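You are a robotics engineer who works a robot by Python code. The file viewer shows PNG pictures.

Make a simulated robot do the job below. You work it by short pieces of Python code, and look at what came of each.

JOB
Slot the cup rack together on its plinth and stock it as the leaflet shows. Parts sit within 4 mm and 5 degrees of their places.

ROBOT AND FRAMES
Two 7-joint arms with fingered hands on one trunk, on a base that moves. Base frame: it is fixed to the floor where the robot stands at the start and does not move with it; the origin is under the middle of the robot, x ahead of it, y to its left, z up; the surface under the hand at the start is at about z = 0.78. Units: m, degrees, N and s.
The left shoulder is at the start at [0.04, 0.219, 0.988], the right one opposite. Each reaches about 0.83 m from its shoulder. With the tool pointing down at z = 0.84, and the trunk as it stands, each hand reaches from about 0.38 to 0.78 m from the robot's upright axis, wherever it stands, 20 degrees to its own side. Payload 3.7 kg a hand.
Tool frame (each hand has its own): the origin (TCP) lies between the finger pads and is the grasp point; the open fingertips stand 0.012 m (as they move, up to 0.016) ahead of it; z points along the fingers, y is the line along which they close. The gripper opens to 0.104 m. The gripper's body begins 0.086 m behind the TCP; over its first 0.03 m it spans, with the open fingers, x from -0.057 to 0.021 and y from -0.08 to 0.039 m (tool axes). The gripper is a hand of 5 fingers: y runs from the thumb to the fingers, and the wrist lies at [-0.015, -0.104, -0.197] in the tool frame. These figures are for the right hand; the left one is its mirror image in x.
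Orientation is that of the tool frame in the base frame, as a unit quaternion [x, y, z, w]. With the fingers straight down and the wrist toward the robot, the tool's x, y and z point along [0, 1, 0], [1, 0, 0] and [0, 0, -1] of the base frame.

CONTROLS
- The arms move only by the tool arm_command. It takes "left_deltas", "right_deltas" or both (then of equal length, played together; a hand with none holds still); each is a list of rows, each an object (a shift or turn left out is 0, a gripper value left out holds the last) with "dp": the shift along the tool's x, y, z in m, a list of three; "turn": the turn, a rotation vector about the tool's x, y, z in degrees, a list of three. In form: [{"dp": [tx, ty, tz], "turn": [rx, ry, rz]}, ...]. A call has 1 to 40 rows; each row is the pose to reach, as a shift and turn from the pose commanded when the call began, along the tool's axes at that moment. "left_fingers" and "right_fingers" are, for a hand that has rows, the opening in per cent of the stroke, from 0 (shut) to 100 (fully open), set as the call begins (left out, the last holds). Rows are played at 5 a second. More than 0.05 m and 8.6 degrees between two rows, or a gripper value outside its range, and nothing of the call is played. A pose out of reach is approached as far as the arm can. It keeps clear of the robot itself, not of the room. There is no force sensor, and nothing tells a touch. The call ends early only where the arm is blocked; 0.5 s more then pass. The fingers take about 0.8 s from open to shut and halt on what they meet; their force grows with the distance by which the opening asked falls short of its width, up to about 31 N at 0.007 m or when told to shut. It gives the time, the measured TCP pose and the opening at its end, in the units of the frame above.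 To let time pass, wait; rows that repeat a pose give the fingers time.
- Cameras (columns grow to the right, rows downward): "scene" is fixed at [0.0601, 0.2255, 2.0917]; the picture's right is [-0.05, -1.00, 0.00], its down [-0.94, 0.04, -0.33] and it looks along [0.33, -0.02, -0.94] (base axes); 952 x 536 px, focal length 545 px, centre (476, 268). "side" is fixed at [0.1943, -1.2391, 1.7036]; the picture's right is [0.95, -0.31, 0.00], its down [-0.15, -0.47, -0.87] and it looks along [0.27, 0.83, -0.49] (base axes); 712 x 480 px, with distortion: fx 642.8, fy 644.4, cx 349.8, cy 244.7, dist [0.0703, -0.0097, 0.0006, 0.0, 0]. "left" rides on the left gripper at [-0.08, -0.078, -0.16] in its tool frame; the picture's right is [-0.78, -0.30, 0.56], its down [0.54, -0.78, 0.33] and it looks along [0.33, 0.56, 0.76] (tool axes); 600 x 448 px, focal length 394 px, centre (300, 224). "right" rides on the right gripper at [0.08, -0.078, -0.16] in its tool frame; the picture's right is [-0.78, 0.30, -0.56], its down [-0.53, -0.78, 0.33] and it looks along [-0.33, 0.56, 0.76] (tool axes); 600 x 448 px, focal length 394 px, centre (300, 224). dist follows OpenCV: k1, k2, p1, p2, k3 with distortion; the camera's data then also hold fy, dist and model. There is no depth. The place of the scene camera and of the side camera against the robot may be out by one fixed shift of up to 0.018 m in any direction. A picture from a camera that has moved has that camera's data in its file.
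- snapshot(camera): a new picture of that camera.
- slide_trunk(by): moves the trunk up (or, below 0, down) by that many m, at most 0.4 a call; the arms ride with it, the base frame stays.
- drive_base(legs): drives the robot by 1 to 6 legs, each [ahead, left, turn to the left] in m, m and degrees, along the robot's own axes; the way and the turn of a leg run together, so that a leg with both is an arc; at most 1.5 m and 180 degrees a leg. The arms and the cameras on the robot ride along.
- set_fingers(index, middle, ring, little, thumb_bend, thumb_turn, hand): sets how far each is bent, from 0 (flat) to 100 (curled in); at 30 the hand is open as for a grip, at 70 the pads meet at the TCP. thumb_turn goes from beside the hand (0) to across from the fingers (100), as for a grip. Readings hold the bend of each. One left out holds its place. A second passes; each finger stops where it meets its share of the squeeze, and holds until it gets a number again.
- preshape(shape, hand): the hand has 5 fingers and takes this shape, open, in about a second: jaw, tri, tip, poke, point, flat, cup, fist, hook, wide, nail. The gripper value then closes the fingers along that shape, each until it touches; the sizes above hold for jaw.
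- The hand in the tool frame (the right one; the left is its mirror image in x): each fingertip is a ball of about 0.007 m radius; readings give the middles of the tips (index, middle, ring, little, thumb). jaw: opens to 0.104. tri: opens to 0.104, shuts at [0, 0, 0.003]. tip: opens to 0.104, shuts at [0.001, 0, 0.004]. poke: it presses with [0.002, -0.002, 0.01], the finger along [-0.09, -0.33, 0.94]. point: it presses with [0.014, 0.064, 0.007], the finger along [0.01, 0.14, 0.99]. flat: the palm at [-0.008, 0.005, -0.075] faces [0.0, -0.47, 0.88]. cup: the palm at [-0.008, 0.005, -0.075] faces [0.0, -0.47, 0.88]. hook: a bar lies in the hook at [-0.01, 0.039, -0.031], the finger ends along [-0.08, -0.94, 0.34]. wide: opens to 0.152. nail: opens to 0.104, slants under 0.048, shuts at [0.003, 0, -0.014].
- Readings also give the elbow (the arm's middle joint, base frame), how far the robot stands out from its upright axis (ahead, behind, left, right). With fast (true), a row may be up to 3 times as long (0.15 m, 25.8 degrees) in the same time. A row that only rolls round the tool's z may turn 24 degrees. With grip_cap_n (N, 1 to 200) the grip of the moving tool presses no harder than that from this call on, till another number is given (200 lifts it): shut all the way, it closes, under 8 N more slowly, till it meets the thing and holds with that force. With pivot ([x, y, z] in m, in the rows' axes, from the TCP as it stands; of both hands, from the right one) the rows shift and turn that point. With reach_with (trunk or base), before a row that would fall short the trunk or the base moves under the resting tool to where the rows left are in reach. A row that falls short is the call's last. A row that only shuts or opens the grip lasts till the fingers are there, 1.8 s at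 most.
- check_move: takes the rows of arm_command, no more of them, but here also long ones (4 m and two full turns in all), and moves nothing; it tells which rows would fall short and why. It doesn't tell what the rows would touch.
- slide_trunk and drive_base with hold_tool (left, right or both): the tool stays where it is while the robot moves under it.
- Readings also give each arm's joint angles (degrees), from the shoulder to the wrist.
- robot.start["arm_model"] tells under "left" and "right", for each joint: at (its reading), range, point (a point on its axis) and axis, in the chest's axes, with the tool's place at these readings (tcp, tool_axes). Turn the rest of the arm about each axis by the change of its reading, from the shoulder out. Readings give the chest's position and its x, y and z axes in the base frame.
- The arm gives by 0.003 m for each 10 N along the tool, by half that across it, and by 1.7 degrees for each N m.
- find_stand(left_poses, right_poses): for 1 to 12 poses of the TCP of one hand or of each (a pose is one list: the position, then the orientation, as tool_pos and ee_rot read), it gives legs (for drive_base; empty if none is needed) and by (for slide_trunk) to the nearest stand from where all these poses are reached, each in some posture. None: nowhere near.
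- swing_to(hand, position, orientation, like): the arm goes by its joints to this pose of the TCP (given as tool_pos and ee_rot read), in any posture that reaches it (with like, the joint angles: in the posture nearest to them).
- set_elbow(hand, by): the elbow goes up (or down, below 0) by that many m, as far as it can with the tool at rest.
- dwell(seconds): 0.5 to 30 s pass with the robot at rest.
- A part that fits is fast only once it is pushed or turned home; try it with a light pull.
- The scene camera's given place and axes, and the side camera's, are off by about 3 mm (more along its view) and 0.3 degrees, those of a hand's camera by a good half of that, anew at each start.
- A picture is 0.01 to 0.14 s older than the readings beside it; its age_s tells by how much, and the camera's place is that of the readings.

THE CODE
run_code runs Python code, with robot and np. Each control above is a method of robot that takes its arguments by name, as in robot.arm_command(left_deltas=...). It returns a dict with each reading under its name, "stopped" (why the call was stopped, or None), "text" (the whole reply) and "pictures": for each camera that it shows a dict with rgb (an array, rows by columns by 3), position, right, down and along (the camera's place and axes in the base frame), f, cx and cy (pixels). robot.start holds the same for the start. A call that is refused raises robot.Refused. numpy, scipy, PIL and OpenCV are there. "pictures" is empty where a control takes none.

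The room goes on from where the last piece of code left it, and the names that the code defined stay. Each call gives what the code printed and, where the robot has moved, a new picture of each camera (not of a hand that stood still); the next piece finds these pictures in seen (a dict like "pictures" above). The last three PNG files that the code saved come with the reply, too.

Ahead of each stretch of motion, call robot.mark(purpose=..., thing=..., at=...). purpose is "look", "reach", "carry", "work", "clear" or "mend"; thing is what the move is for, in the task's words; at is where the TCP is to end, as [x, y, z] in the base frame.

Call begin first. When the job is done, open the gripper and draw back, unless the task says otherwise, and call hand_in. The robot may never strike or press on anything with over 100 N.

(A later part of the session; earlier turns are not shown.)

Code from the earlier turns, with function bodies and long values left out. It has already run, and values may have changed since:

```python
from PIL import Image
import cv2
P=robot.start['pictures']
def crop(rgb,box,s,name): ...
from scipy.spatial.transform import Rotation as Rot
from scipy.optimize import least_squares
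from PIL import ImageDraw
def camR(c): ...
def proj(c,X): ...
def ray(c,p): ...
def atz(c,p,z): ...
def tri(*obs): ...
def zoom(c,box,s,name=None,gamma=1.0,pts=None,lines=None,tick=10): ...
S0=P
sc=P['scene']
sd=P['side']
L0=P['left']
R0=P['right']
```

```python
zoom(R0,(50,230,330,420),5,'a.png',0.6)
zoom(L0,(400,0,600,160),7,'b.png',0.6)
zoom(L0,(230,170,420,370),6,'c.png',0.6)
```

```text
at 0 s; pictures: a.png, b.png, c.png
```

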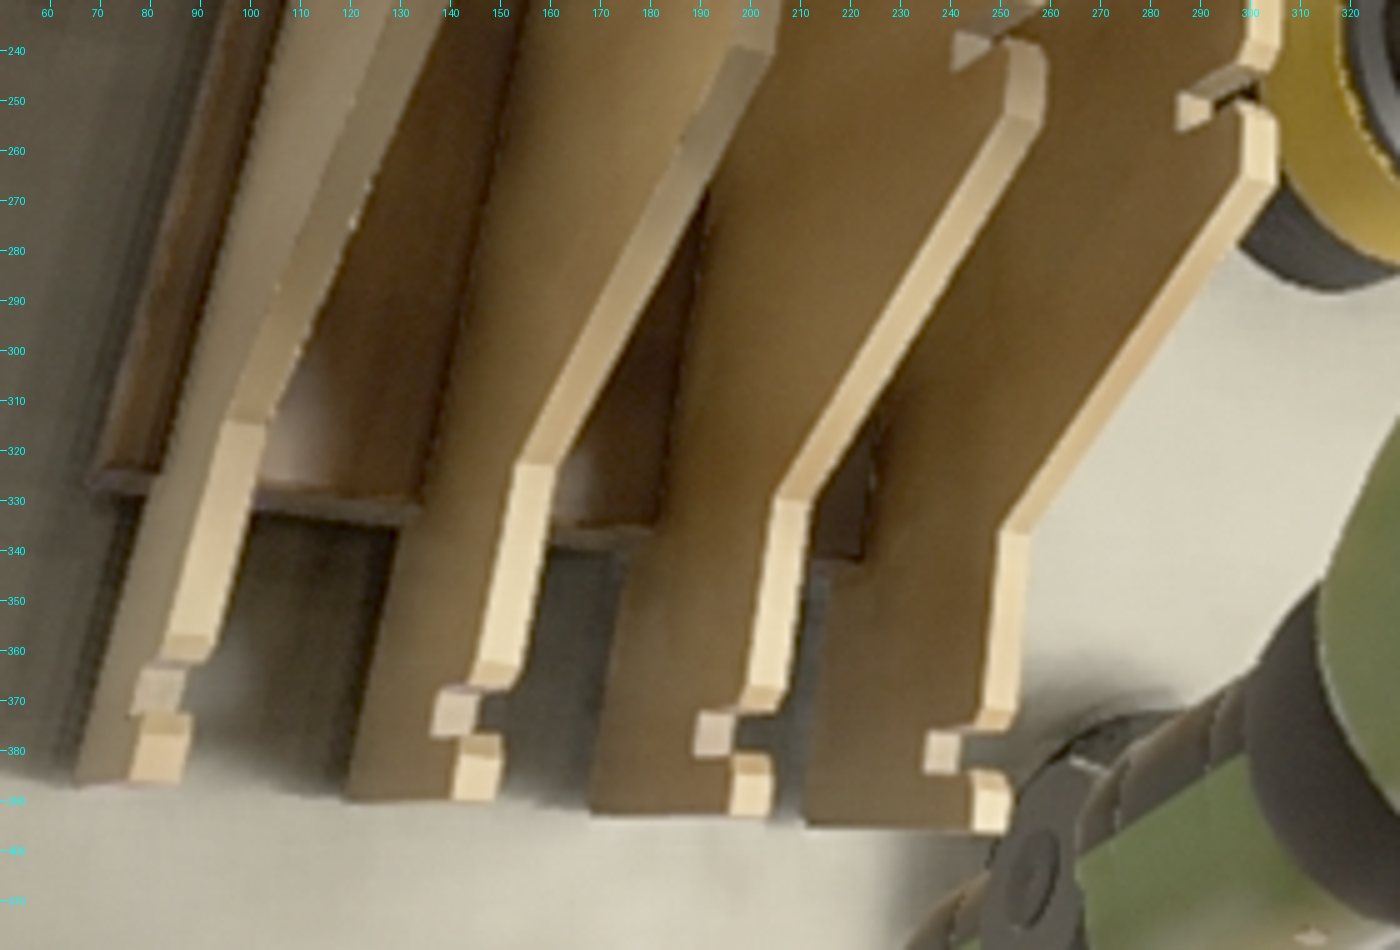

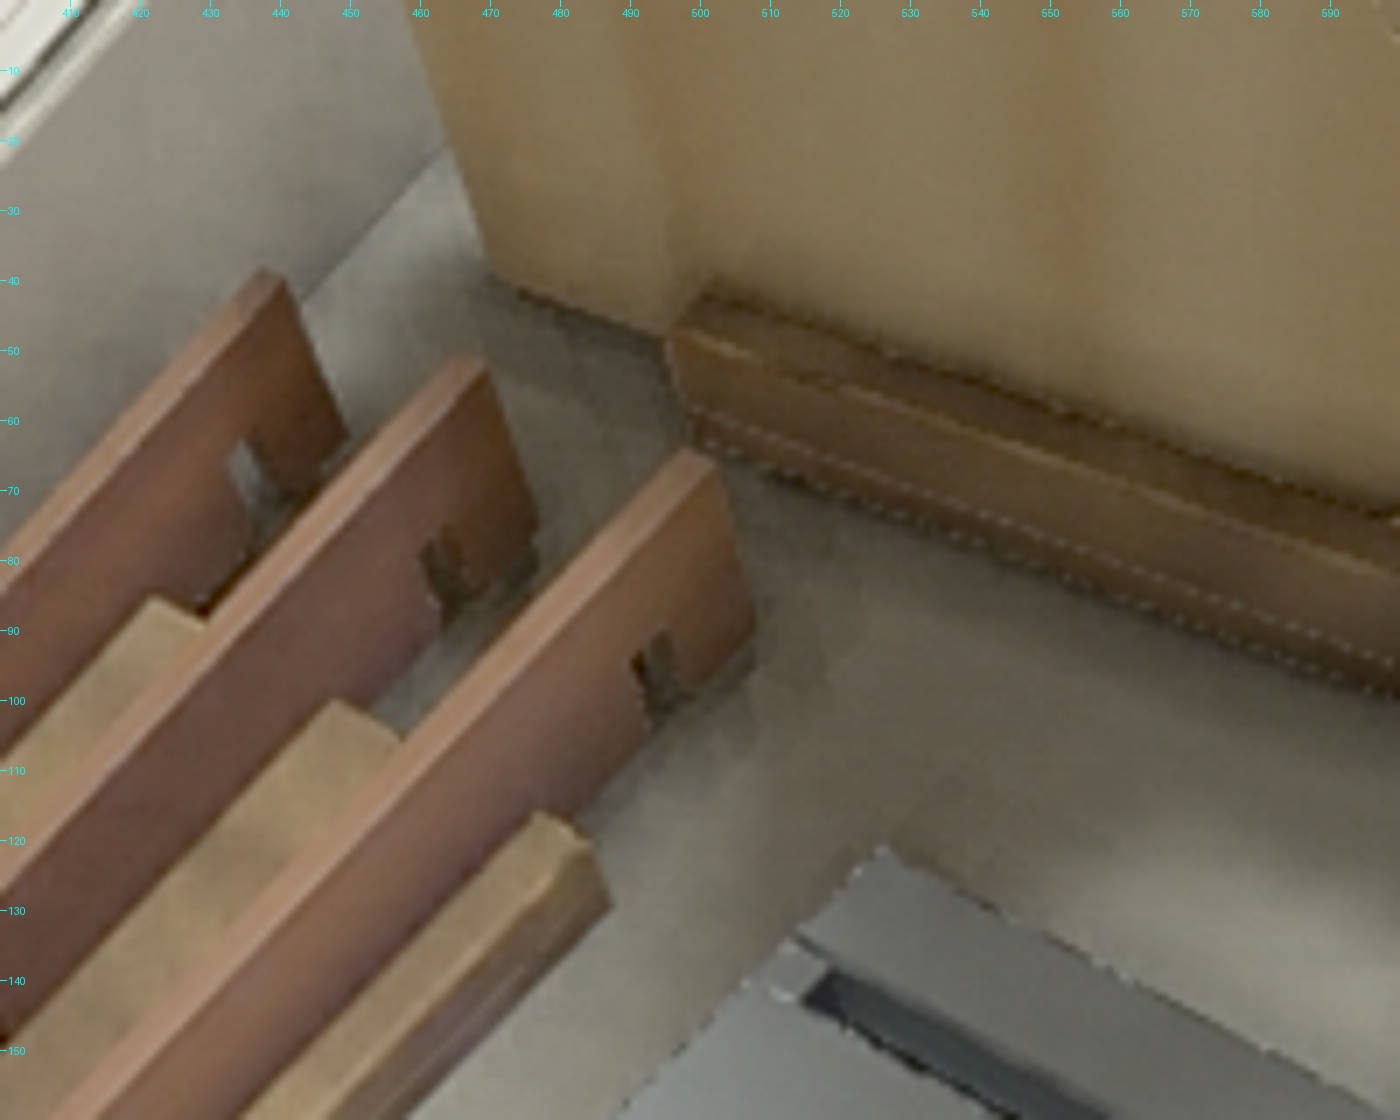

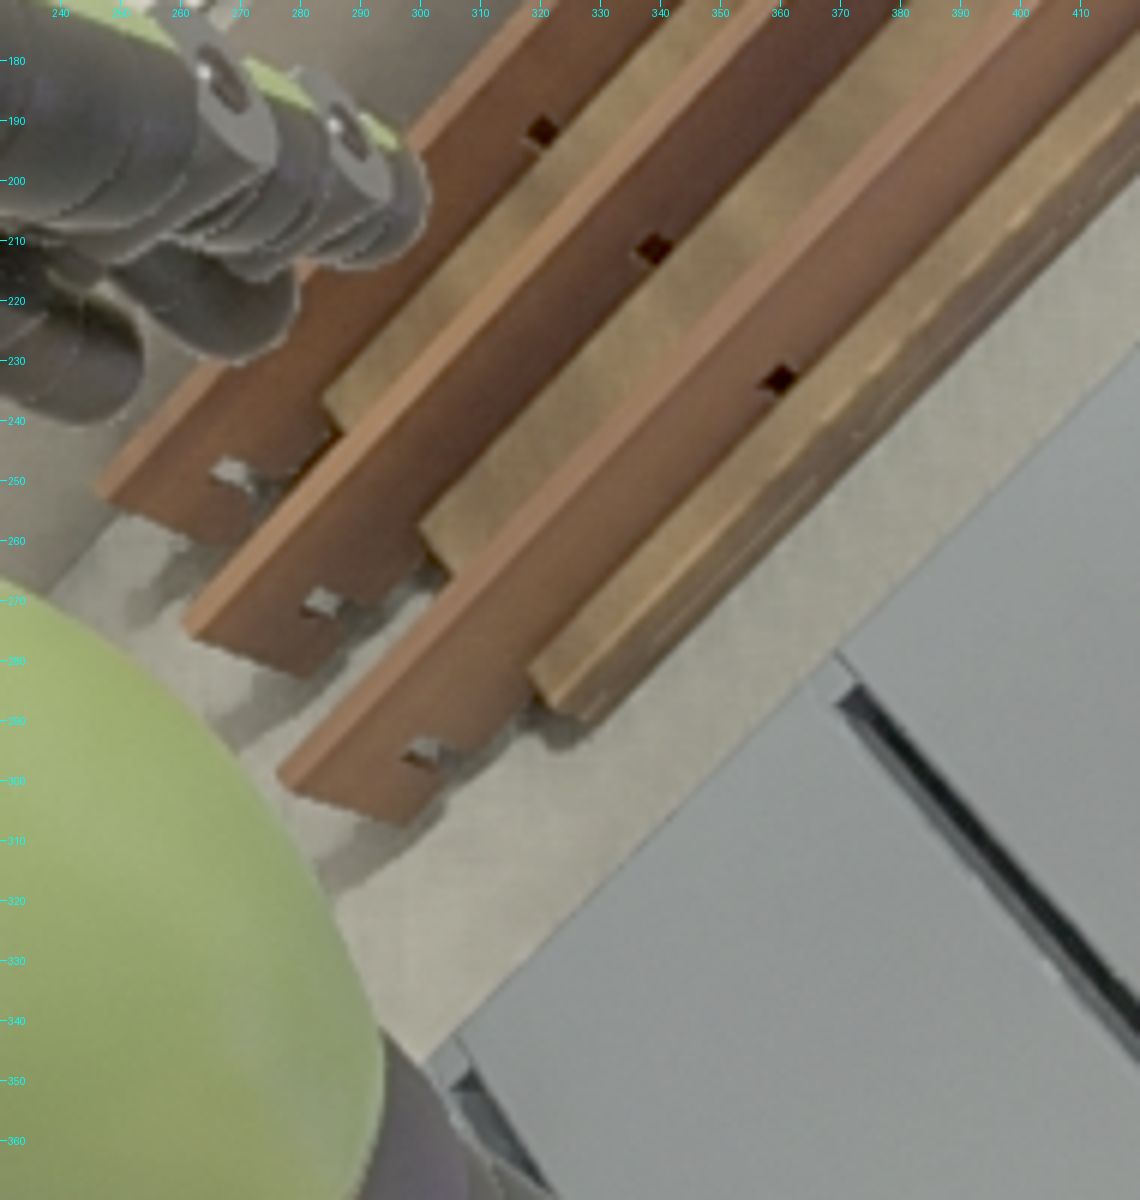

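```python
obs={
'db1':dict(R=(172,76.3),sc=(486.1,230),sd=(316.4,222.6)),
'db2':dict(R=(222.2,99.5),sc=(502.3,224.4),sd=(325.3,229.2)),
'db3':dict(R=(266.8,119.3),sc=(518.4,219.1),sd=(334.2,235.2)),
'db4':dict(R=(306.2,137.8),sc=(534.3,213.7),sd=(343.3,241.6)),
'df1':dict(R=(82,381.4),sc=(517.1,318.7),sd=(247.2,271)),
'df2':dict(R=(145.4,385.6),sc=(533.4,312.9),sd=(255.4,278.2)),
'df3':dict(R=(200.2,389),sc=(549.4,307.1),sd=(263.3,285.7)),
'df4':dict(R=(248,392.4),sd=(271.4,293.6)),
'rr3':dict(L=(439.1,38.9),R=(97.2,123),sc=(470.6,249.3)),
'rr2':dict(L=(468.1,51.4),R=(83,161.8),sc=(475.7,264.7)),
'rr1':dict(L=(499.9,65),R=(66,205),sc=(481.6,280)),
'rl3':dict(L=(246.8,252),sc=(339.3,291)),
'rl2':dict(L=(261.5,275.2),sc=(343.2,306)),
'rl1':dict(L=(277.5,300.2),sc=(347.3,322)),
'pBR':dict(L=(526.3,121.1),sc=(476.8,304.7)),
'g4':dict(L=(516.9,140.6),sc=(470.8,310)),
'g3':dict(L=(441,217),sc=(431.5,322.8)),
'g1':dict(L=(307.2,349.5),sc=(350.8,348.2)),
'd1bb':dict(L=(469.7,39.6),R=(125,160)),
'lf':dict(R=(131.8,77.8),sc=(471.3,229.7)),
'lf2':dict(R=(268.8,131.8),sc=(523.3,209.4),sd=(357.3,257.2)),
}
C0=dict(R=R0,L=L0,sc=sc,sd=sd)
def adj(c,dp,dr):
    c=dict(c); Rm=Rot.from_rotvec(dr).as_matrix(); M=camR(c)@Rm.T
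    c['right'],c['down'],c['along']=M; c['position']=np.asarray(c['position'])+dp; return c
names=list(obs); X0=np.array([tri(*[(C0[k],p) for k,p in obs[n].items()])[0] for n in names])
def cams(x):
    out={}
    for i,k in enumerate(['R','L','sc','sd']):
        out[k]=adj(C0[k],x[6*i:6*i+3]+(x[24:27] if i>1 else 0),x[6*i+3:6*i+6])
    return out
def res(x):
    C=cams(x); X=x[27:].reshape(-1,3); r=[]
    for n,Xi in zip(names,X):
        for k,p in obs[n].items(): r+=list((proj(C[k],Xi)-p)/0.4)
    for i in range(4):
        r+=list(x[6*i:6*i+3]/(0.0012 if i<2 else 0.003))+list(x[6*i+3:6*i+6]/np.radians(0.15 if i<2 else 0.3))
    r+=list(x[24:27]/0.01)
    d=dict(zip(names,X))
    for g in (['db1','db2','db3','db4'],['df1','df2','df3','df4'],['rr1','rr2','rr3','rl1','rl2','rl3'],['pBR','g4','g3','g1']):
        zz=np.array([d[n][2] for n in g]); r+=list((zz-zz.mean())/0.0003)
    return np.array(r)
s=least_squares(res,np.r_[np.zeros(27),X0.ravel()]); print(s.cost,s.x[:24].reshape(4,6),s.x[24:27])
CA=cams(s.x); XA=dict(zip(names,s.x[27:].reshape(-1,3)))
for n in names: print(n,XA[n],[np.round(proj(CA[k],XA[n])-p,1) for k,p in obs[n].items()])
zp=XA['g4'][2]
for n,p in dict(pFR=(508.4,395.4),pFL=(364.8,444.6),pBL=(341.8,348),g1f=(373.6,437.6),g2f=(416,423.3),g3f=(458.2,408.8),g4f=(499.8,394.9)).items():
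    XA[n]=atz(CA['sc'],p,zp); print(n,XA[n])
for a,b in [('g1','g4'),('g1f','g4f'),('pFL','pFR'),('g4f','g4'),('g1f','g1'),('rl1','rr1'),('rl3','rr3'),('df1','db1'),('df4','db4'),('db1','db4')]:
    d=XA[b]-XA[a]; print(a,b,np.linalg.norm(d[:2]),np.degrees(np.arctan2(d[1],d[0])),d[2])
```

```text
22.067018542947345 [[-0.0005 -0.0006 -0.0011 -0.0005  0.0005 -0.0015]
 [ 0.0005  0.0006  0.0012 -0.0007 -0.0014  0.0024]
 [-0.0002  0.0001 -0.0012  0.0009 -0.0011  0.0014]
 [ 0.0001 -0.0003  0.0009  0.0004  0.003  -0.002 ]] [-0.0012 -0.0013 -0.0033]
db1 [0.5595 0.18   0.9325] [array([-0., -0.]), array([-0. ,  0.2]), array([0.2, 0.3])]
db2 [0.5718 0.1421 0.9324] [array([ 0.1, -0. ]), array([-0.1,  0.2]), array([-0.1, -0.3])]
db3 [0.5844 0.1041 0.9325] [array([0. , 0.2]), array([-0.3, -0.1]), array([ 0.1, -0.2])]
db4 [0.5963 0.066  0.9325] [array([-0. ,  0.1]), array([-0.2, -0. ]), array([ 0.2, -0.2])]
df1 [0.3634 0.1159 0.8632] [array([-0.1, -0.2]), array([0.5, 0.4]), array([-0. ,  0.1])]
df2 [0.3758 0.0777 0.8632] [array([-0. , -0.2]), array([0.3, 0.2]), array([-0.3,  0.1])]
df3 [0.3882 0.0398 0.8631] [array([ 0. , -0.1]), array([0.1, 0.2]), array([-0.1, -0.1])]
df4 [0.4003 0.0017 0.8631] [array([0. , 0.1]), array([ 0.2, -0.3])]
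rr3 [0.5559 0.2172 0.8273] [array([-0.3, -0.1]), array([-0. ,  0.4]), array([-0.1, -0.3])]
rr2 [0.5154 0.2054 0.8272] [array([-0.4, -0.4]), array([-0.3,  0.4]), array([ 0.3, -0.5])]
rr1 [0.475  0.1941 0.8273] [array([ 0.1, -0. ]), array([-0. ,  0.1]), array([-0.3, -0.5])]
rl3 [0.4631 0.5388 0.8274] [array([0.3, 0.4]), array([-0. , -0.8])]
rl2 [0.4228 0.5276 0.8273] [array([-0.1, -0. ]), array([0.1, 0.1])]
rl1 [0.3829 0.5162 0.8273] [array([-0.1, -0. ]), array([0.2, 0.1])]
pBR [0.418  0.2063 0.8048] [array([-0.2,  0.1]), array([0.6, 0.1])]
g4 [0.4055 0.2233 0.8048] [array([ 0. , -0.1]), array([-0.2,  0.1])]
g3 [0.3777 0.3196 0.8048] [array([ 0.1, -0.1]), array([-0.3,  0.1])]
g1 [0.3245 0.5114 0.8048] [array([-0., -0.]), array([0. , 0.1])]
d1bb [0.5624 0.1847 0.7885] [array([0.6, 0.2]), array([-0. , -0.5])]
lf [0.5916 0.2135 0.8649] [array([ 0., -0.]), array([-0.1,  0. ])]
lf2 [0.6379 0.0845 0.8684] [array([ 0.4, -0.1]), array([-0.6,  0.4]), array([-0.1,  0.4])]
pFR [0.1984 0.1446 0.8048]
pFL [0.1049 0.473  0.8048]
pBL [0.3261 0.5328 0.8048]
g1f [0.119  0.4536 0.8048]
g2f [0.1458 0.358  0.8048]
g3f [0.1735 0.2613 0.8048]
g4f [0.2004 0.1643 0.8048]
g1 g4 0.29922507250358865 -74.29892605975174 -9.249262883925802e-06
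g1f g4f 0.3004817947351582 -74.27962276514157 0.0
pFL pFR 0.34148599818560477 -74.10109818704679 0.0
g4f g4 0.21332640473093714 16.05516614898394 -1.1102230246251565e-16
g1f g1 0.2134235739602909 15.717627098683453 9.24926288381478e-06
rl1 rr1 0.3349803111463134 -74.04449789215393 3.30241913364393e-05
rl3 rr3 0.33469793774330736 -73.88751367494807 -3.764800157368686e-05
df1 db1 0.20629359412821002 18.120714043315445 0.06933224413951511
df4 db4 0.20632759728507138 18.153630612557027 0.06938726299958309
db1 db4 0.11983603087915477 -72.10217543836399 -4.792989818391824e-05
at 0 s; pictures: none, as the robot has not moved
```

```python
TH=np.radians(15.8); O=np.array([0.2624,0.3382,0.]); 
U=np.array([np.sin(TH),-np.cos(TH),0]); V=np.array([np.cos(TH),np.sin(TH),0]); Z=np.array([0,0,1.])
RT=np.array([U,V,Z]).T
def toT(X): return (np.asarray(X,float)-O)@RT
def toB(X): return np.asarray(X,float)@RT.T+O
for n in XA: print(n,toT(XA[n]))
sc=CA['sc'];sd=CA['sd']
print('robot',toT([0,0,0]))
for n,p,z in [('tabFL',(264,489),.781),('tabF',(700,346),.781),('tabL',(237,340),.781),('ledge',(300,289),.865),('ledge2',(560,203),.865),('ledgeB',(206,232),.865),('basefront',(550,396),0.25)]:
    print(n,toT(atz(sc,p,z)))
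for n,a,b in [('Ylid top',(580.5,226),(356.8,292)),('red cup top',(289.3,349.8),(194.3,167.5)),('red lid top',(302.5,438),(138.3,201.8)),('red tag',(624,335),(251.3,354.5)),('orange',(659,232),(375,343)),('sign TL',(705,110),(498.5,284.5)),('sign TR',(743,79),(579,308)),('green tag',(283,409),(162.5,205.5)),('yel tag',(320,400),(169.5,215.5)),('blue',(266.5,378),(179,184))]:
    X,e=tri((sc,a),(sd,b)); print(n,toT(X),e)
AM=robot.start['arm_model']
def FK(h,q,full=False):
    m=AM[h]; T=np.eye(4); pts=[]; axs=[]
    for i in range(7):
        p=np.array(m['point'][i]); a=np.array(m['axis'][i]); a=a/np.linalg.norm(a)
        pts.append(T[:3,:3]@p+T[:3,3]); axs.append(T[:3,:3]@a)
        Rm=Rot.from_rotvec(a*np.radians(q[i]-m['at'][i])).as_matrix(); D=np.eye(4); D[:3,:3]=Rm; D[:3,3]=p-Rm@p; T=T@D
    p=T[:3,:3]@np.array(m['tcp'])+T[:3,3]; Rm=T[:3,:3]@np.array(m['tool_axes']).T
    return (p,Rm,np.array(pts),np.array(axs)) if full else (p,Rm)
for h in ['left','right']:
    print(h,FK(h,AM[h]['at'],True)[:3]); print(FK(h,[0]*7,True))
zoom(S0['side'],(0,60,330,480),3,'a.png',0.6,tick=20)
zoom(S0['scene'],(140,330,800,536),2,'b.png',0.6,tick=20)
zoom(S0['scene'],(630,60,790,270),6,'c.png',0.8)
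```

```text
db1 [0.2331 0.2428 0.9325]
db2 [0.273  0.2443 0.9324]
db3 [0.3129 0.2461 0.9325]
db4 [0.3528 0.2472 0.9325]
df1 [0.2414 0.0367 0.8632]
df2 [0.2815 0.0382 0.8632]
df3 [0.3214 0.0398 0.8631]
df4 [0.3613 0.041  0.8631]
rr3 [0.1963 0.2495 0.8273]
rr2 [0.1967 0.2073 0.8272]
rr1 [0.1965 0.1653 0.8273]
rl3 [-0.1384  0.2477  0.8274]
rl2 [-0.1385  0.2059  0.8273]
rl1 [-0.1384  0.1644  0.8273]
pBR [0.1693 0.1138 0.8048]
g4 [0.1495 0.1064 0.8048]
g3 [0.0493 0.1059 0.8048]
g1 [-0.1497  0.1069  0.8048]
d1bb [0.2293 0.2469 0.7885]
lf [0.2096 0.2828 0.8649]
lf2 [0.3464 0.2922 0.8684]
pFR [ 0.1689 -0.1143  0.8048]
pFL [-0.1726 -0.1149  0.8048]
pBL [-0.1699  0.1143  0.8048]
g1f [-0.15   -0.1065  0.8048]
g2f [-0.0508 -0.1068  0.8048]
g3f [ 0.0498 -0.1064  0.8048]
g4f [ 0.1505 -0.107   0.8048]
robot [ 0.254  -0.3446  0.    ]
tabFL [-0.4132 -0.1335  0.781 ]
tabF [ 0.6504 -0.1477  0.781 ]
tabL [-0.4114  0.22    0.781 ]
ledge [-0.2196  0.2655  0.865 ]
ledge2 [0.4416 0.282  0.865 ]
ledgeB [-0.4065  0.4809  0.865 ]
basefront [ 0.3484 -0.1106  0.25  ]
Ylid top [0.4673 0.2088 0.8628] [array([-0., -0.]), array([-0.,  0.])]
red cup top [-0.2509  0.1083  0.9474] [array([-0. , -0.4]), array([-0.3,  0.1])]
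red lid top [-0.2846 -0.0631  0.8664] [array([-0., -1.]), array([-0.7,  0.2])]
red tag [ 0.476  -0.0698  0.8121] [array([0.1, 0.5]), array([ 0.5, -0.2])]
orange [0.6437 0.1341 0.8619] [array([-0. , -0.1]), array([-0.1,  0.1])]
sign TL [0.7913 0.3254 1.0223] [array([-0.5,  3.3]), array([ 3.1, -2.3])]
sign TR [0.9245 0.386  1.0171] [array([-0. ,  0.1]), array([ 0.1, -0.1])]
green tag [-0.3279  0.0184  0.8146] [array([-0. , -0.4]), array([-0.3,  0.1])]
yel tag [-0.2428  0.0104  0.8183] [array([-0. , -0.3]), array([-0.2,  0.1])]
blue [-0.3328  0.0831  0.87  ] [array([0. , 0.5]), array([ 0.3, -0.1])]
left (array([0.2724, 0.3777, 0.0336]), array([[ 0.    ,  1.    , -0.0001],
       [ 1.    ,  0.    ,  0.0032],
       [ 0.0032, -0.0001, -1.    ]]), array([[ 0.0401,  0.1486,  0.0009],
       [ 0.0401,  0.2171,  0.001 ],
       [ 0.0046,  0.3024,  0.0237],
       [-0.0645,  0.5035,  0.0907],
       [ 0.0113,  0.4786,  0.1438],
       [ 0.168 ,  0.392 ,  0.2309],
       [ 0.2011,  0.3922,  0.187 ]]))
(array([ 0.0046,  0.2038, -0.8294]), array([[-0.0001,  0.7986, -0.6019],
       [ 1.    ,  0.0013,  0.0016],
       [ 0.0021, -0.6019, -0.7986]]), array([[ 0.0401,  0.1486,  0.0009],
       [ 0.0401,  0.2171,  0.001 ],
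       [ 0.0401,  0.2172, -0.0941],
       [ 0.0601,  0.2177, -0.3162],
       [ 0.04  ,  0.2179, -0.4099],
       [ 0.04  ,  0.2183, -0.609 ],
       [ 0.04  ,  0.2184, -0.664 ]]), array([[ 0.    , -1.    , -0.002 ],
       [ 1.    , -0.    , -0.0001],
       [ 0.0001, -0.002 ,  1.    ],
       [ 0.0001, -1.    , -0.002 ],
       [ 0.0001, -0.0021,  1.    ],
       [ 0.    , -1.    , -0.002 ],
       [ 0.0001, -0.002 ,  1.    ]]))
right (array([0.4204, 0.0626, 0.0208]), array([[ 0.0001,  1.    , -0.0002],
       [ 1.    , -0.0001,  0.0032],
       [ 0.0032, -0.0002, -1.    ]]), array([[ 0.0401, -0.1526,  0.0003],
       [ 0.0401, -0.2212,  0.0001],
       [ 0.1217, -0.2331,  0.0477],
       [ 0.3125, -0.2412,  0.1628],
       [ 0.3252, -0.1496,  0.1875],
       [ 0.316 ,  0.047 ,  0.218 ],
       [ 0.349 ,  0.0471,  0.1741]]))
(array([ 0.0051, -0.2046, -0.8302]), array([[ 0.0002,  0.7987, -0.6018],
       [ 1.    ,  0.0011,  0.0017],
       [ 0.002 , -0.6018, -0.7987]]), array([[ 0.0401, -0.1526,  0.0003],
       [ 0.04  , -0.2212,  0.0002],
       [ 0.04  , -0.221 , -0.095 ],
       [ 0.0601, -0.2206, -0.3171],
       [ 0.0401, -0.2204, -0.4107],
       [ 0.0402, -0.22  , -0.6099],
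       [ 0.0403, -0.22  , -0.6648]]), array([[ 0.    , -1.    , -0.002 ],
       [-1.    ,  0.0001,  0.0002],
       [-0.0001,  0.002 , -1.    ],
       [-0.    , -1.    , -0.0021],
       [-0.    ,  0.002 , -1.    ],
       [-0.0001, -1.    , -0.0019],
       [ 0.0001,  0.002 , -1.    ]]))
at 0 s; pictures: a.png, b.png, c.png
```

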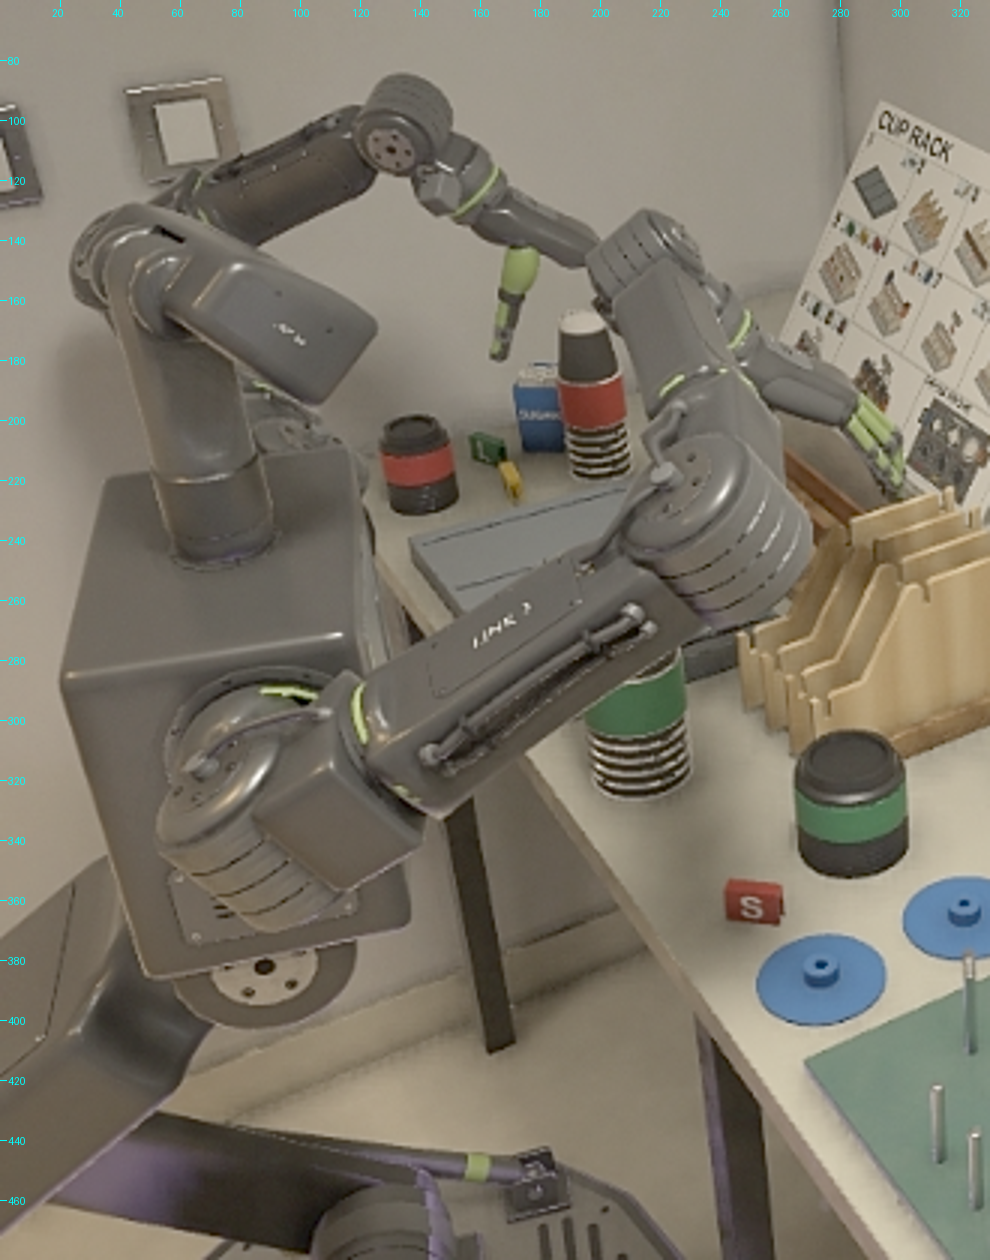

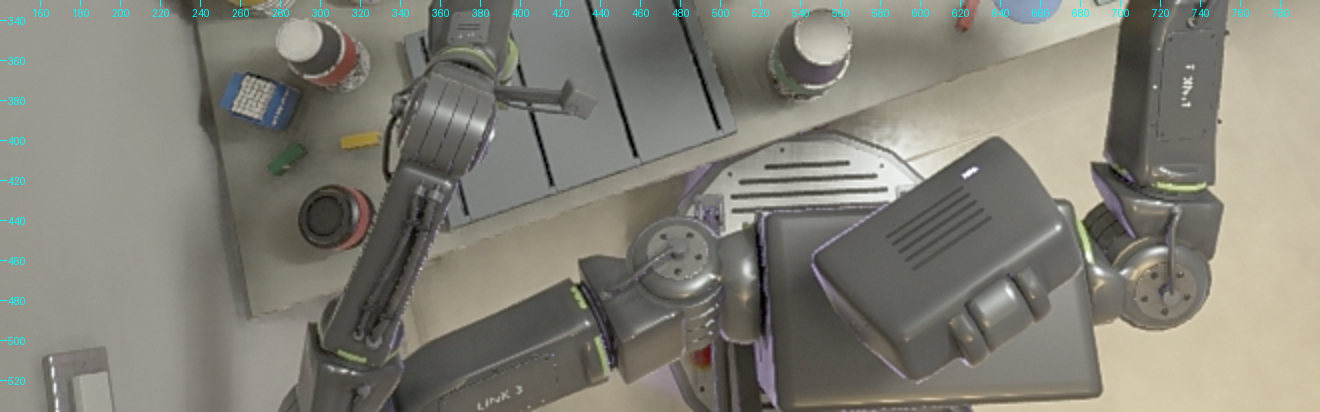

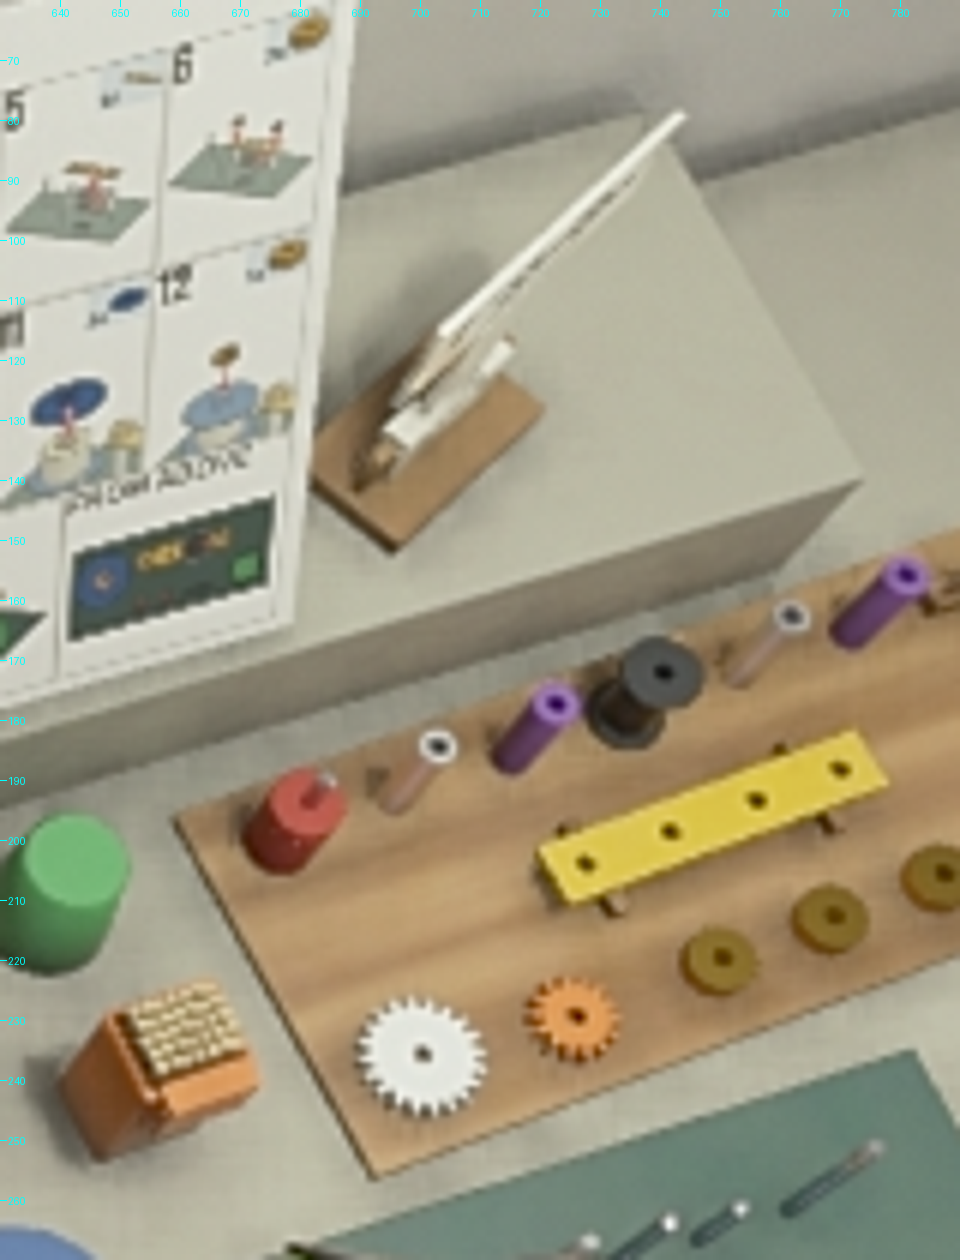

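```python
print('switch',[ (toT(tri((sc,a),(sd,b))[0]),tri((sc,a),(sd,b))[1]) for a,b in [((192,504),(74,86)),((163,508),(74,86))]])
o,d=ray(sd,(233,396)); oT=toT(o); dT=d@RT; print('leg',oT+dT*(-0.11-oT[1])/dT[1])
print('left leg',toT(atz(sd,(166,409),0)))
print('wall base',toT(atz(sd,(190,402),0)),toT(atz(sd,(90,440),0)))
def IK(h,p,Rm,q0,w=None,it=60):
    q=np.array(q0,float); rg=np.array(AM[h]['range'])
    for _ in range(it):
        pp,RR,pts,ax=FK(h,q,True)
        e=np.r_[p-pp,0.3*Rot.from_matrix(Rm@RR.T).as_rotvec()]
        if np.linalg.norm(e)<2e-4: break
        J=np.vstack([np.cross(ax,pp-pts).T,0.3*ax.T])
        dq=J.T@np.linalg.solve(J@J.T+1e-4*np.eye(6),e)
        m=np.abs(dq).max()
        if m>0.3: dq*=0.3/m
        q=np.clip(q+np.degrees(dq),rg[:,0],rg[:,1])
    return q,np.linalg.norm(e)
def Rz(a): return Rot.from_euler('z',a,degrees=True).as_matrix()
def Rx(a): return Rot.from_euler('x',a,degrees=True).as_matrix()
def Ry(a): return Rot.from_euler('y',a,degrees=True).as_matrix()
RD=np.array([[-1,0,0],[0,1,0],[0,0,-1.]])  # tool axes in plinth frame, fingers away from robot
def ori(yaw=0,tx=0,ty=0): return Rz(yaw)@RD@Rx(tx)@Ry(ty)
def chestR(hd): return Rz(90+hd)   # chest axes in plinth frame
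def allIK(h,stand,pT,RTo):
    # analytic sweep over elbow swivel
    su,sv,hd,dz=stand; Rc=chestR(hd); pc=np.array([su,sv,0.987+dz])
    p=Rc.T@(np.array(pT)-pc); Rm=Rc.T@RTo; sols=[]
    rs=np.random.RandomState(0); rg=np.array(AM[h]['range'])
    for k in range(30):
        q,e=IK(h,p,Rm,rg[:,0]+(rg[:,1]-rg[:,0])*rs.uniform(.1,.9,7),it=40)
        if e<5e-4:
            el=Rc@FK(h,q,True)[2][3]+pc; sols.append((np.minimum(q-rg[:,0],rg[:,1]-q).min(),q,el))
    sols.sort(key=lambda s:-s[0]); return sols
for stand in [(0.2,-0.40,0,0.15),(0.2,-0.40,0,0.0)]:
    print(stand)
    for n,p,Rm in [('pick1',(0.236,0.16,0.91),ori(92)),('pick4',(0.356,0.165,0.91),ori(92)),('put1',(-0.15,0.02,0.91),ori(90)),('put4',(0.15,0.02,0.91),ori(90))]:
        ss=allIK('right',stand,p,Rm); print(n,len(ss))
        for s_ in ss[:4]: print('   ',round(s_[0]),np.round(s_[1]),s_[2])
```

```text
switch [(array([-0.3686, -0.1498,  1.2022]), [array([ 0. , -0.4]), array([-0.2,  0. ])]), (array([-0.4174, -0.1406,  1.1892]), [array([ 0. , -0.3]), array([-0.1,  0. ])])]
leg [ 0.4424 -0.11    0.6895]
left leg [-0.355  -0.0774 -0.    ]
wall base [-0.3397  0.0082  0.    ] [-0.3595 -0.3429  0.    ]
(0.2, -0.4, 0, 0.15)
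pick1 8
    29 [ 68.  14. -50.  61.  85. -86. -55.] [ 0.4847 -0.066   1.0342]
    27 [ 66.  13. -45.  61.  80. -88. -55.] [ 0.4764 -0.0677  1.0247]
    26 [ 66.  13. -45.  61.  80. -89. -55.] [ 0.4759 -0.0679  1.0242]
    19 [ 105.   15. -128.   61.  -21.   53.  104.] [ 0.4878 -0.0561  1.2029]
pick4 11
    32 [ 75.  31. -65.  61. 104. -83. -66.] [ 0.5693 -0.0864  1.0716]
    28 [ 101.   30. -119.   61.  -32.   63.   99.] [ 0.5661 -0.0801  1.1794]
    27 [ 70.  29. -54.  61.  95. -88. -65.] [ 0.559  -0.0868  1.0505]
    25 [ 68.  27. -49.  61.  92. -90. -65.] [ 0.5531 -0.0869  1.0417]
put1 0
put4 9
    36 [ 62.  17. -59.  98.  77. -79. -21.] [ 0.4999 -0.0845  0.9993]
    22 [ 51.   9. -44.  98.  66. -93. -25.] [ 0.4568 -0.1065  0.9486]
    19 [ 103.   21. -113.   98.  -63.   36.  153.] [ 0.5156 -0.0627  1.1988]
    15 [  46.    3.  -36.   98.   59. -100.  -29.] [ 0.4254 -0.1215  0.927 ]
(0.2, -0.4, 0, 0.0)
pick1 7
    41 [ 108.   18. -102.   56.  -41.   74.  122.] [ 0.4999 -0.0657  1.0783]
    16 [ 83.  10. -42.  56.  85. -99. -48.] [ 0.4623 -0.0456  0.9628]
    15 [  82.    9.  -41.   56.   84. -100.  -48.] [ 0.4594 -0.0455  0.96  ]
    13 [ 121.   11. -134.   56.   -8.   67.  107.] [ 0.4685 -0.0834  1.1368]
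pick4 9
    34 [ 110.   30. -106.   56.  -38.   81.  111.] [ 0.5624 -0.0898  1.0777]
    29 [ 115.   28. -118.   56.  -28.   78.  106.] [ 0.5547 -0.0939  1.0989]
    15 [  87.   26.  -54.   56.  101. -100.  -58.] [ 0.5465 -0.0678  0.983 ]
    14 [  86.   25.  -50.   56.   98. -101.  -58.] [ 0.543  -0.0664  0.9778]
put1 0
put4 8
    10 [  69.    3.  -36.   94.   76. -105.  -15.] [ 0.4258 -0.058   0.8878]
    9 [ 98.  22. -79.  94. -71.  68. 163.] [ 0.5216 -0.0619  1.034 ]
    8 [  68.    1.  -34.   94.   74. -107.  -16.] [ 0.418  -0.0597  0.8826]
    8 [  68.    1.  -34.   94.   74. -107.  -16.] [ 0.4174 -0.0599  0.8822]
at 0 s; pictures: none, as the robot has not moved
```

```python
def rect(c,p0,ea,eb,ar,br,s,name=None,gamma=1.0,tick=0.01):
    # plane in plinth frame; s px per mm
    a=np.arange(ar[0],ar[1],0.001/s); b=np.arange(br[1],br[0],-0.001/s)
    A,B=np.meshgrid(a,b); X=np.array(p0)+A[...,None]*np.array(ea)+B[...,None]*np.array(eb)
    m=(proj(c,toB(X))-0.5).astype(np.float32)
    rgb=cv2.remap(c['rgb'],m[...,0],m[...,1],cv2.INTER_CUBIC)
    rgb=(255*(rgb/255.)**gamma).astype(np.uint8); im=Image.fromarray(rgb); d=ImageDraw.Draw(im)
    for x in np.arange(np.ceil(ar[0]/tick)*tick,ar[1],tick):
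        X=(x-ar[0])*1000*s; d.line([(X,0),(X,6)],fill=(0,255,255)); d.text((X-8,7),'%d'%round(x*1000),fill=(0,255,255))
    for y in np.arange(np.ceil(br[0]/tick)*tick,br[1],tick):
        Y=(br[1]-y)*1000*s; d.line([(0,Y),(6,Y)],fill=(0,255,255)); d.text((8,Y-5),'%d'%round(y*1000),fill=(0,255,255))
    if name: im.save(name)
    return im
ed=Rz(2.33)@np.array([0,1,0]); en=Rz(2.33)@np.array([1,0,0])
c4=(toT(XA['db4'])+toT(XA['df4']))/2; c4[2]=0.7875
rect(CA['R'],c4-0.003*en,ed,(0,0,1),(-0.12,0.12),(-0.01,0.16),5,'a.png',0.7)
rect(CA['L'],(0.029,0.162,0.7875),(1,0,0),(0,0,1),(-0.18,0.18),(-0.015,0.055),4,'b.png',0.7)
rect(CA['L'],(0,0,0.8048),(1,0,0),(0,1,0),(-0.18,0.18),(-0.02,0.125),4,'c.png',0.7)
```

```text
at 0 s; pictures: a.png, b.png, c.png
```

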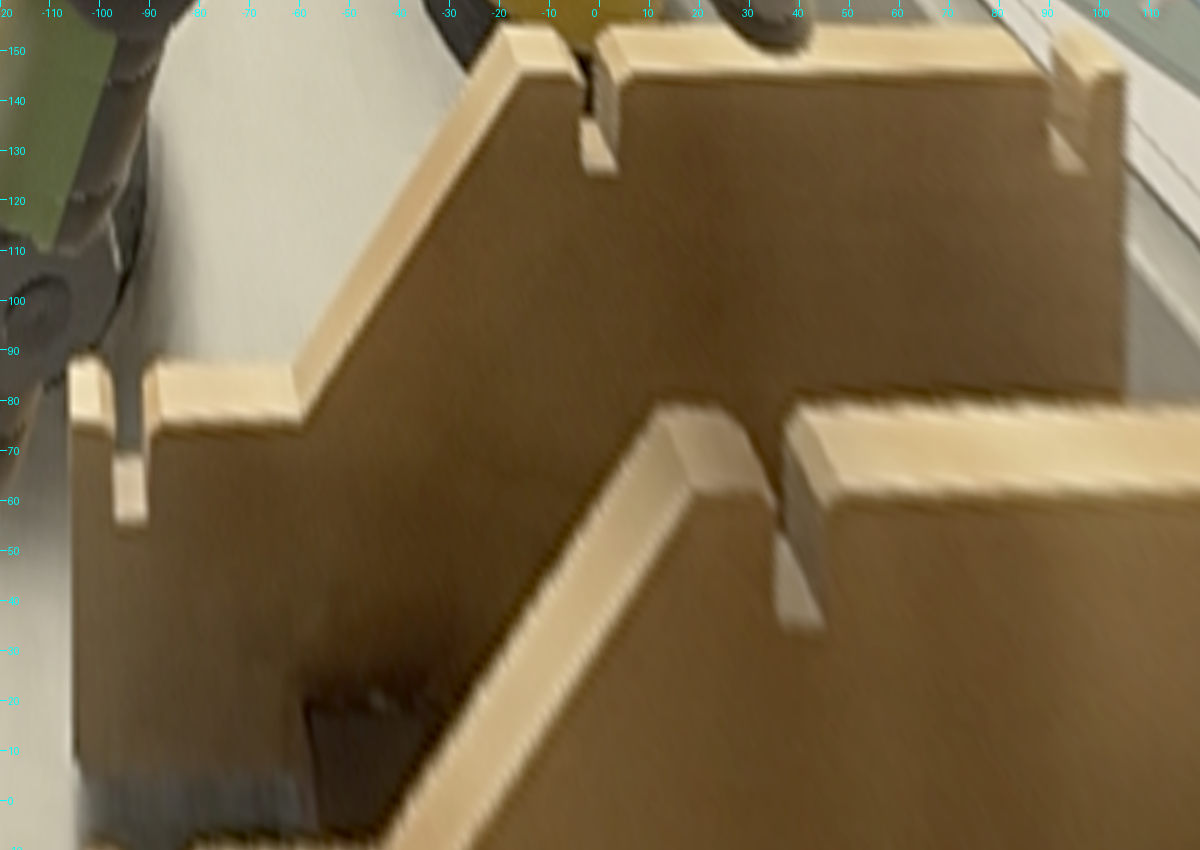

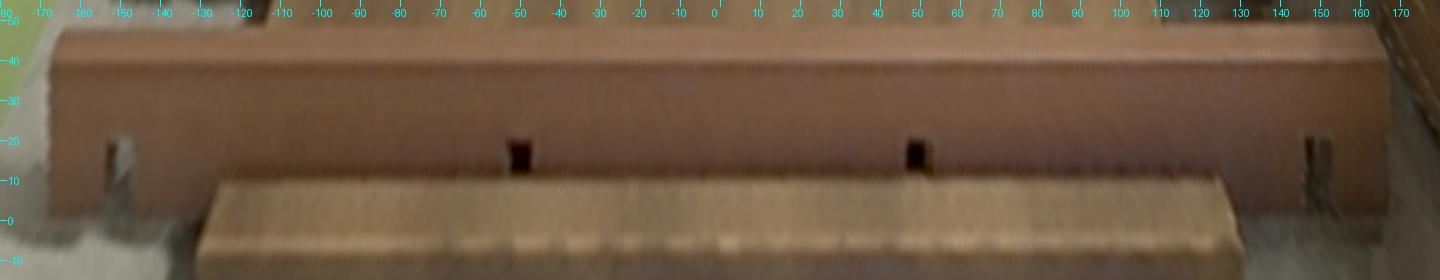

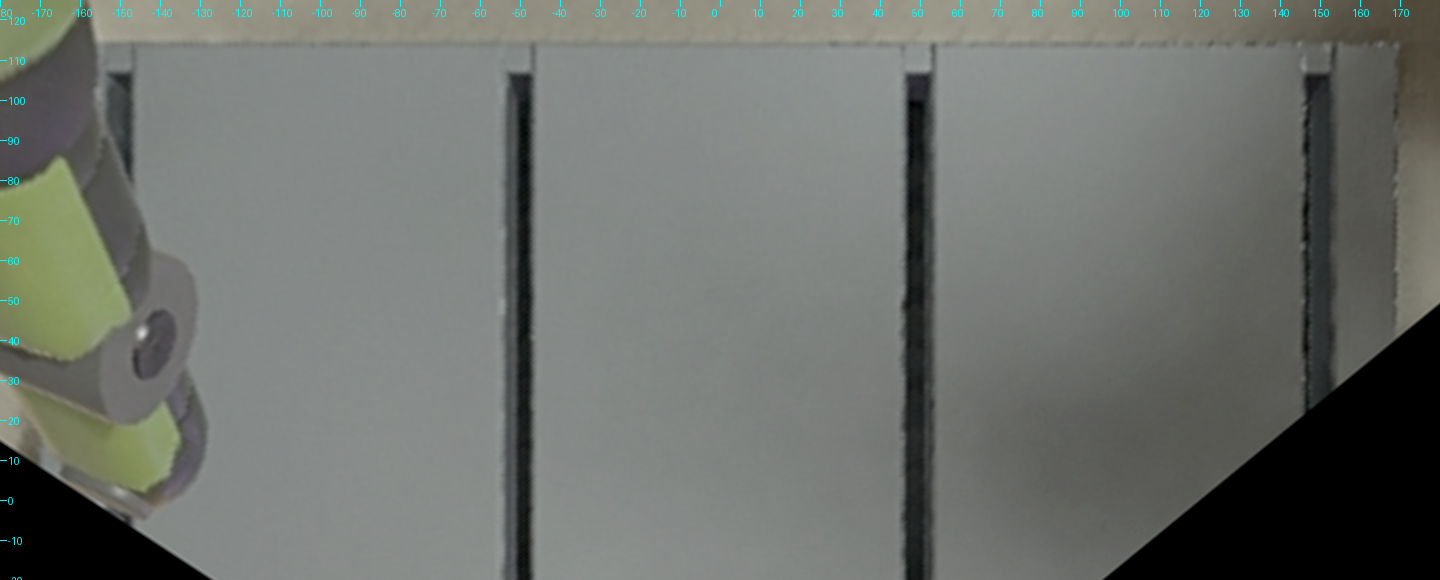

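```python
from scipy.ndimage import map_coordinates, gaussian_filter
from matplotlib.path import Path as MPath
```

```text
Traceback (most recent call last):
  File "code10", line 3, in <module>
    from matplotlib.path import Path as MPath
ModuleNotFoundError: No module named 'matplotlib'
at 0 s; pictures: none, as the robot has not moved
```

```python
from scipy.ndimage import map_coordinates, gaussian_filter
def inpoly(poly,P):
    x=P[:,0][:,None];y=P[:,1][:,None]; a=poly; b=np.roll(poly,-1,0)
    c=((a[:,1]>y)!=(b[:,1]>y))&(x<(b[:,0]-a[:,0])*(y-a[:,1])/(b[:,1]-a[:,1]+1e-12)+a[:,0])
    return c.sum(1)%2==1
def divpoly(L=0.106,H=0.14,Hf=0.07,n=0.094,w=0.0035,c=0.002,y0=-0.06,y1=-0.016,d=0.02):
    P=[(-L,0),(L,0),(L,H)]
    N=lambda y,h:[(y+w+c,h),(y+w,h-c),(y+w,h-d),(y-w,h-d),(y-w,h-c),(y-w-c,h)]
    P+=N(n,H)+N(0,H)+[(y1,H),(y0,Hf)]+N(-n,Hf)+[(-L,Hf)]
    return np.array(P)
def railpoly(L=0.168,H=0.04,w=0.0035,c=0.002,d=0.02):
    P=[(-L,0)]
    for y in (-.15,-.05,.05,.15): P+=[(y-w-c,0),(y-w,c),(y-w,d),(y+w,d),(y+w,c),(y+w+c,0)]
    return np.array(P+[(L,0),(L,H),(-L,H)])
# a part: dict(poly,t,R,p) in plinth frame; local x thickness, y length, z up
def segs(part,minlen=0.005):
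    P=part['poly'];t=part['t']/2; out=[]
    for s in (-t,t):
        for i in range(len(P)):
            a,b=P[i],P[(i+1)%len(P)]
            out.append([[s,*a],[s,*b]])
    for a in P: out.append([[-t,*a],[t,*a]])
    return np.array(out)@part['R'].T+part['p']
def hidden(parts,C,X,eps=0.0006):
    hid=np.zeros(len(X),bool)
    for pt in parts:
        if 'poly' not in pt: continue
        c=(C-pt['p'])@pt['R']; x=(X-pt['p'])@pt['R']; D=c-x; n=np.linalg.norm(D,axis=1)
        for f in (-0.49,-0.4,-0.2,0,0.2,0.4,0.49):
            s=(f*pt['t']-x[:,0])/(D[:,0]+1e-12); q=x+D*s[:,None]
            ok=(s*n>eps*0.1)&(s<1)
            for e in ((1e-5,1e-5),(-1e-5,-1e-5)): ok&=inpoly(pt['poly'],q[:,1:]+e)
            hid|=ok
    return hid
def samples(c,S,parts,mask=None,step=3.0,minpx=5,keep=None):
    # S: segments (n,2,3) plinth frame -> list of (seg index, fraction)
    p=proj(c,toB(S)); ln=np.linalg.norm(p[:,1]-p[:,0],axis=1); I=[];F=[]
    for i in range(len(S)):
        if ln[i]<minpx or ln[i]>3000: continue
        m=min(2.0/ln[i],.45); f=np.linspace(m,1-m,max(2,int(ln[i]/step))); I+=[i]*len(f);F+=list(f)
    I=np.array(I);F=np.array(F); X=S[I,0]*(1-F[:,None])+S[I,1]*F[:,None]
    q=proj(c,toB(X)); h,w=c['rgb'].shape[:2]
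    ok=(q[:,0]>4)&(q[:,0]<w-4)&(q[:,1]>4)&(q[:,1]<h-4)&((toB(X)-c['position'])@np.array(c['along'])>0.02)
    ok&=~hidden(parts,toT(c['position']),X)
    if mask is not None:
        for m in mask: ok&=~inpoly(np.array(m,float),q)
    if keep is not None: ok&=keep(X,I)
    return I[ok],F[ok]
def findedges(c,S,I,F,r,thr=3.0):
    if 'lin' not in c: c['lin']=gaussian_filter(c['rgb'].astype(float),(0.5,0.5,0))
    X=S[I,0]*(1-F[:,None])+S[I,1]*F[:,None]; D=S[I,1]-S[I,0]
    q=proj(c,toB(X)); t=proj(c,toB(X+D*1e-3))-q; t/=np.linalg.norm(t,axis=1)[:,None]; n=np.c_[-t[:,1],t[:,0]]
    o=np.arange(-r-0.75,r+0.76,0.25); prof=0
    for a in (-1,0,1):
        PP=q[:,None]+n[:,None]*o[None,:,None]+a*t[:,None]-0.5
        prof=prof+np.stack([map_coordinates(c['lin'][...,k],[PP[...,1],PP[...,0]],order=3 if False else 1,mode='nearest') for k in range(3)],-1)/3
    g=np.linalg.norm(prof[:,4:]-prof[:,:-4],axis=2); oo=o[2:-2]
    k=np.argmax(g*np.exp(-0.5*(oo/(r*1.2))**2),1); ar=np.arange(len(k))
    for _ in range(4):
        k=np.clip(k,1,len(oo)-2); k=k+(g[ar,k+1]>g[ar,k]).astype(int)-((g[ar,k-1]>g[ar,k])&(g[ar,k+1]<=g[ar,k])).astype(int)
    ok=(k>0)&(k<len(oo)-1); k=np.clip(k,1,len(oo)-2)
    W=np.clip(g-0.6*g[ar,k][:,None],0,None)*(np.abs(oo[None]-oo[k][:,None])<1.3); off=(W*oo).sum(1)/(W.sum(1)+1e-9)
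    ok&=g[ar,k]>thr
    return q+n*off[:,None],n,ok,g[ar,k]
def efit(model,x0,sig,radii=(3,2,1.5),verbose=True,thr=3.0):
    # model(x)-> list of (cam,S,parts,mask,keep); priors sig round x0
    x=np.array(x0,float); x0=x.copy(); sig=np.array(sig,float)
    for r in radii:
        data=[]
        for c,S,parts,mask,keep in model(x):
            I,F=samples(c,S,parts,mask,keep=keep); q,n,ok,g=findedges(c,S,I,F,r,thr); data.append((I[ok],F[ok],q[ok],n[ok],np.clip(g[ok]/15,0.3,1)))
        def rs(z,split=False):
            out=[]
            for (c,S,*_),(I,F,q,n,w) in zip(model(x0+z*sig),data):
                X=S[I,0]*(1-F[:,None])+S[I,1]*F[:,None]; e=((proj(c,toB(X))-q)*n).sum(1)
                if split: out.append(e); continue
                e=e/0.4; out.append(0.6*w*np.sign(e)*np.sqrt(2*np.log1p(e*e/2)))
            return out if split else np.concatenate(out+[z])
        s=least_squares(rs,(x-x0)/sig,diff_step=None,max_nfev=25); x=x0+s.x*sig
    sdv=np.sqrt(np.diag(np.linalg.inv(s.jac.T@s.jac)))*sig
    if verbose: print('n,med',[(len(e),round(float(np.median(np.abs(e))),2)) for e in rs(s.x,True)])
    return x,sdv
def overlay(c,S,parts,box,s,name,gamma=0.7,mask=None,keep=None):
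    I,F=samples(c,S,parts,mask,step=2.5,minpx=2,keep=keep); X=S[I,0]*(1-F[:,None])+S[I,1]*F[:,None]; q=proj(c,toB(X))
    im=zoom(c,box,s,None,gamma,tick=20); d=ImageDraw.Draw(im)
    for p in q:
        x,y=(p[0]-box[0])*s,(p[1]-box[1])*s; d.rectangle([x-.5,y-.5,x+.5,y+.5],fill=(0,255,0))
    im.save(name)
def rv(a): return Rot.from_rotvec(np.radians(a)).as_matrix()
def mpart(poly,p,r,t=0.006,R0=np.eye(3)): return dict(poly=poly,t=t,R=rv(r)@R0,p=np.array(p,float))
handR0=[[(300,190),(400,140),(600,140),(600,448),(220,448),(225,410),(255,365),(310,345),(340,280),(305,290)]]
handL0=[[(0,230),(150,140),(280,165),(305,200),(290,230),(245,245),(300,350),(385,420),(385,448),(0,448)]]
def model(x):
    poly=divpoly(*x[:5],y0=x[5],y1=x[6]); t=x[7]
    parts=[mpart(poly,x[8+5*i:11+5*i],(0,x[11+5*i],x[12+5*i]),t) for i in range(4)]
    S=np.concatenate([segs(p) for p in parts])
    kp=lambda X,I:(X[:,2]>0.812)|(np.abs(X[:,1]-0.142)>0.075)
    return [(CA['R'],S,parts,handR0,kp),(CA['L'],S,parts,handL0,kp),(CA['sd'],S,parts,[[(262,300),(305,300),(305,340),(262,340)]],kp)]
x0=[.106,.14,.07,.094,.0035,-.06,-.016,.006]; sg=[.001,.003,.003,.001,.0005,.002,.002,.0005]
for i in range(4):
    cc=(toT(XA['db%d'%(i+1)])+toT(XA['df%d'%(i+1)]))/2; x0+=[cc[0],cc[1],0.7925,0,2.33]; sg+=[.002,.002,.003,1,.5]
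x,sdv=efit(model,x0,sg); print(x[:8]*1000,sdv[:8]*1000); print(x[8:].reshape(4,5)); print(sdv[8:13])
xd=x
m=model(x); overlay(*m[0][:3],(40,60,330,410),4,'a.png'); overlay(*m[2][:3],(235,210,360,320),8,'b.png')
```

```text
n,med [(1140, 0.14), (18, 1.32), (317, 0.28)]
[105.8928 141.2938  71.8622  94.2465   3.407  -60.0703 -16.0109   6.0118] [0.0964 0.5642 0.4832 0.103  0.0621 0.1515 0.1392 0.0401]
[[ 0.2373  0.1394  0.7914  0.0182  2.3683]
 [ 0.2774  0.1411  0.7914  0.0182  2.3183]
 [ 0.3175  0.1427  0.7915 -0.0573  2.2459]
 [ 0.3575  0.1444  0.7918 -0.2127  2.0933]]
[0.0001 0.0001 0.0006 0.0493 0.0313]
at 0 s; pictures: a.png, b.png
```

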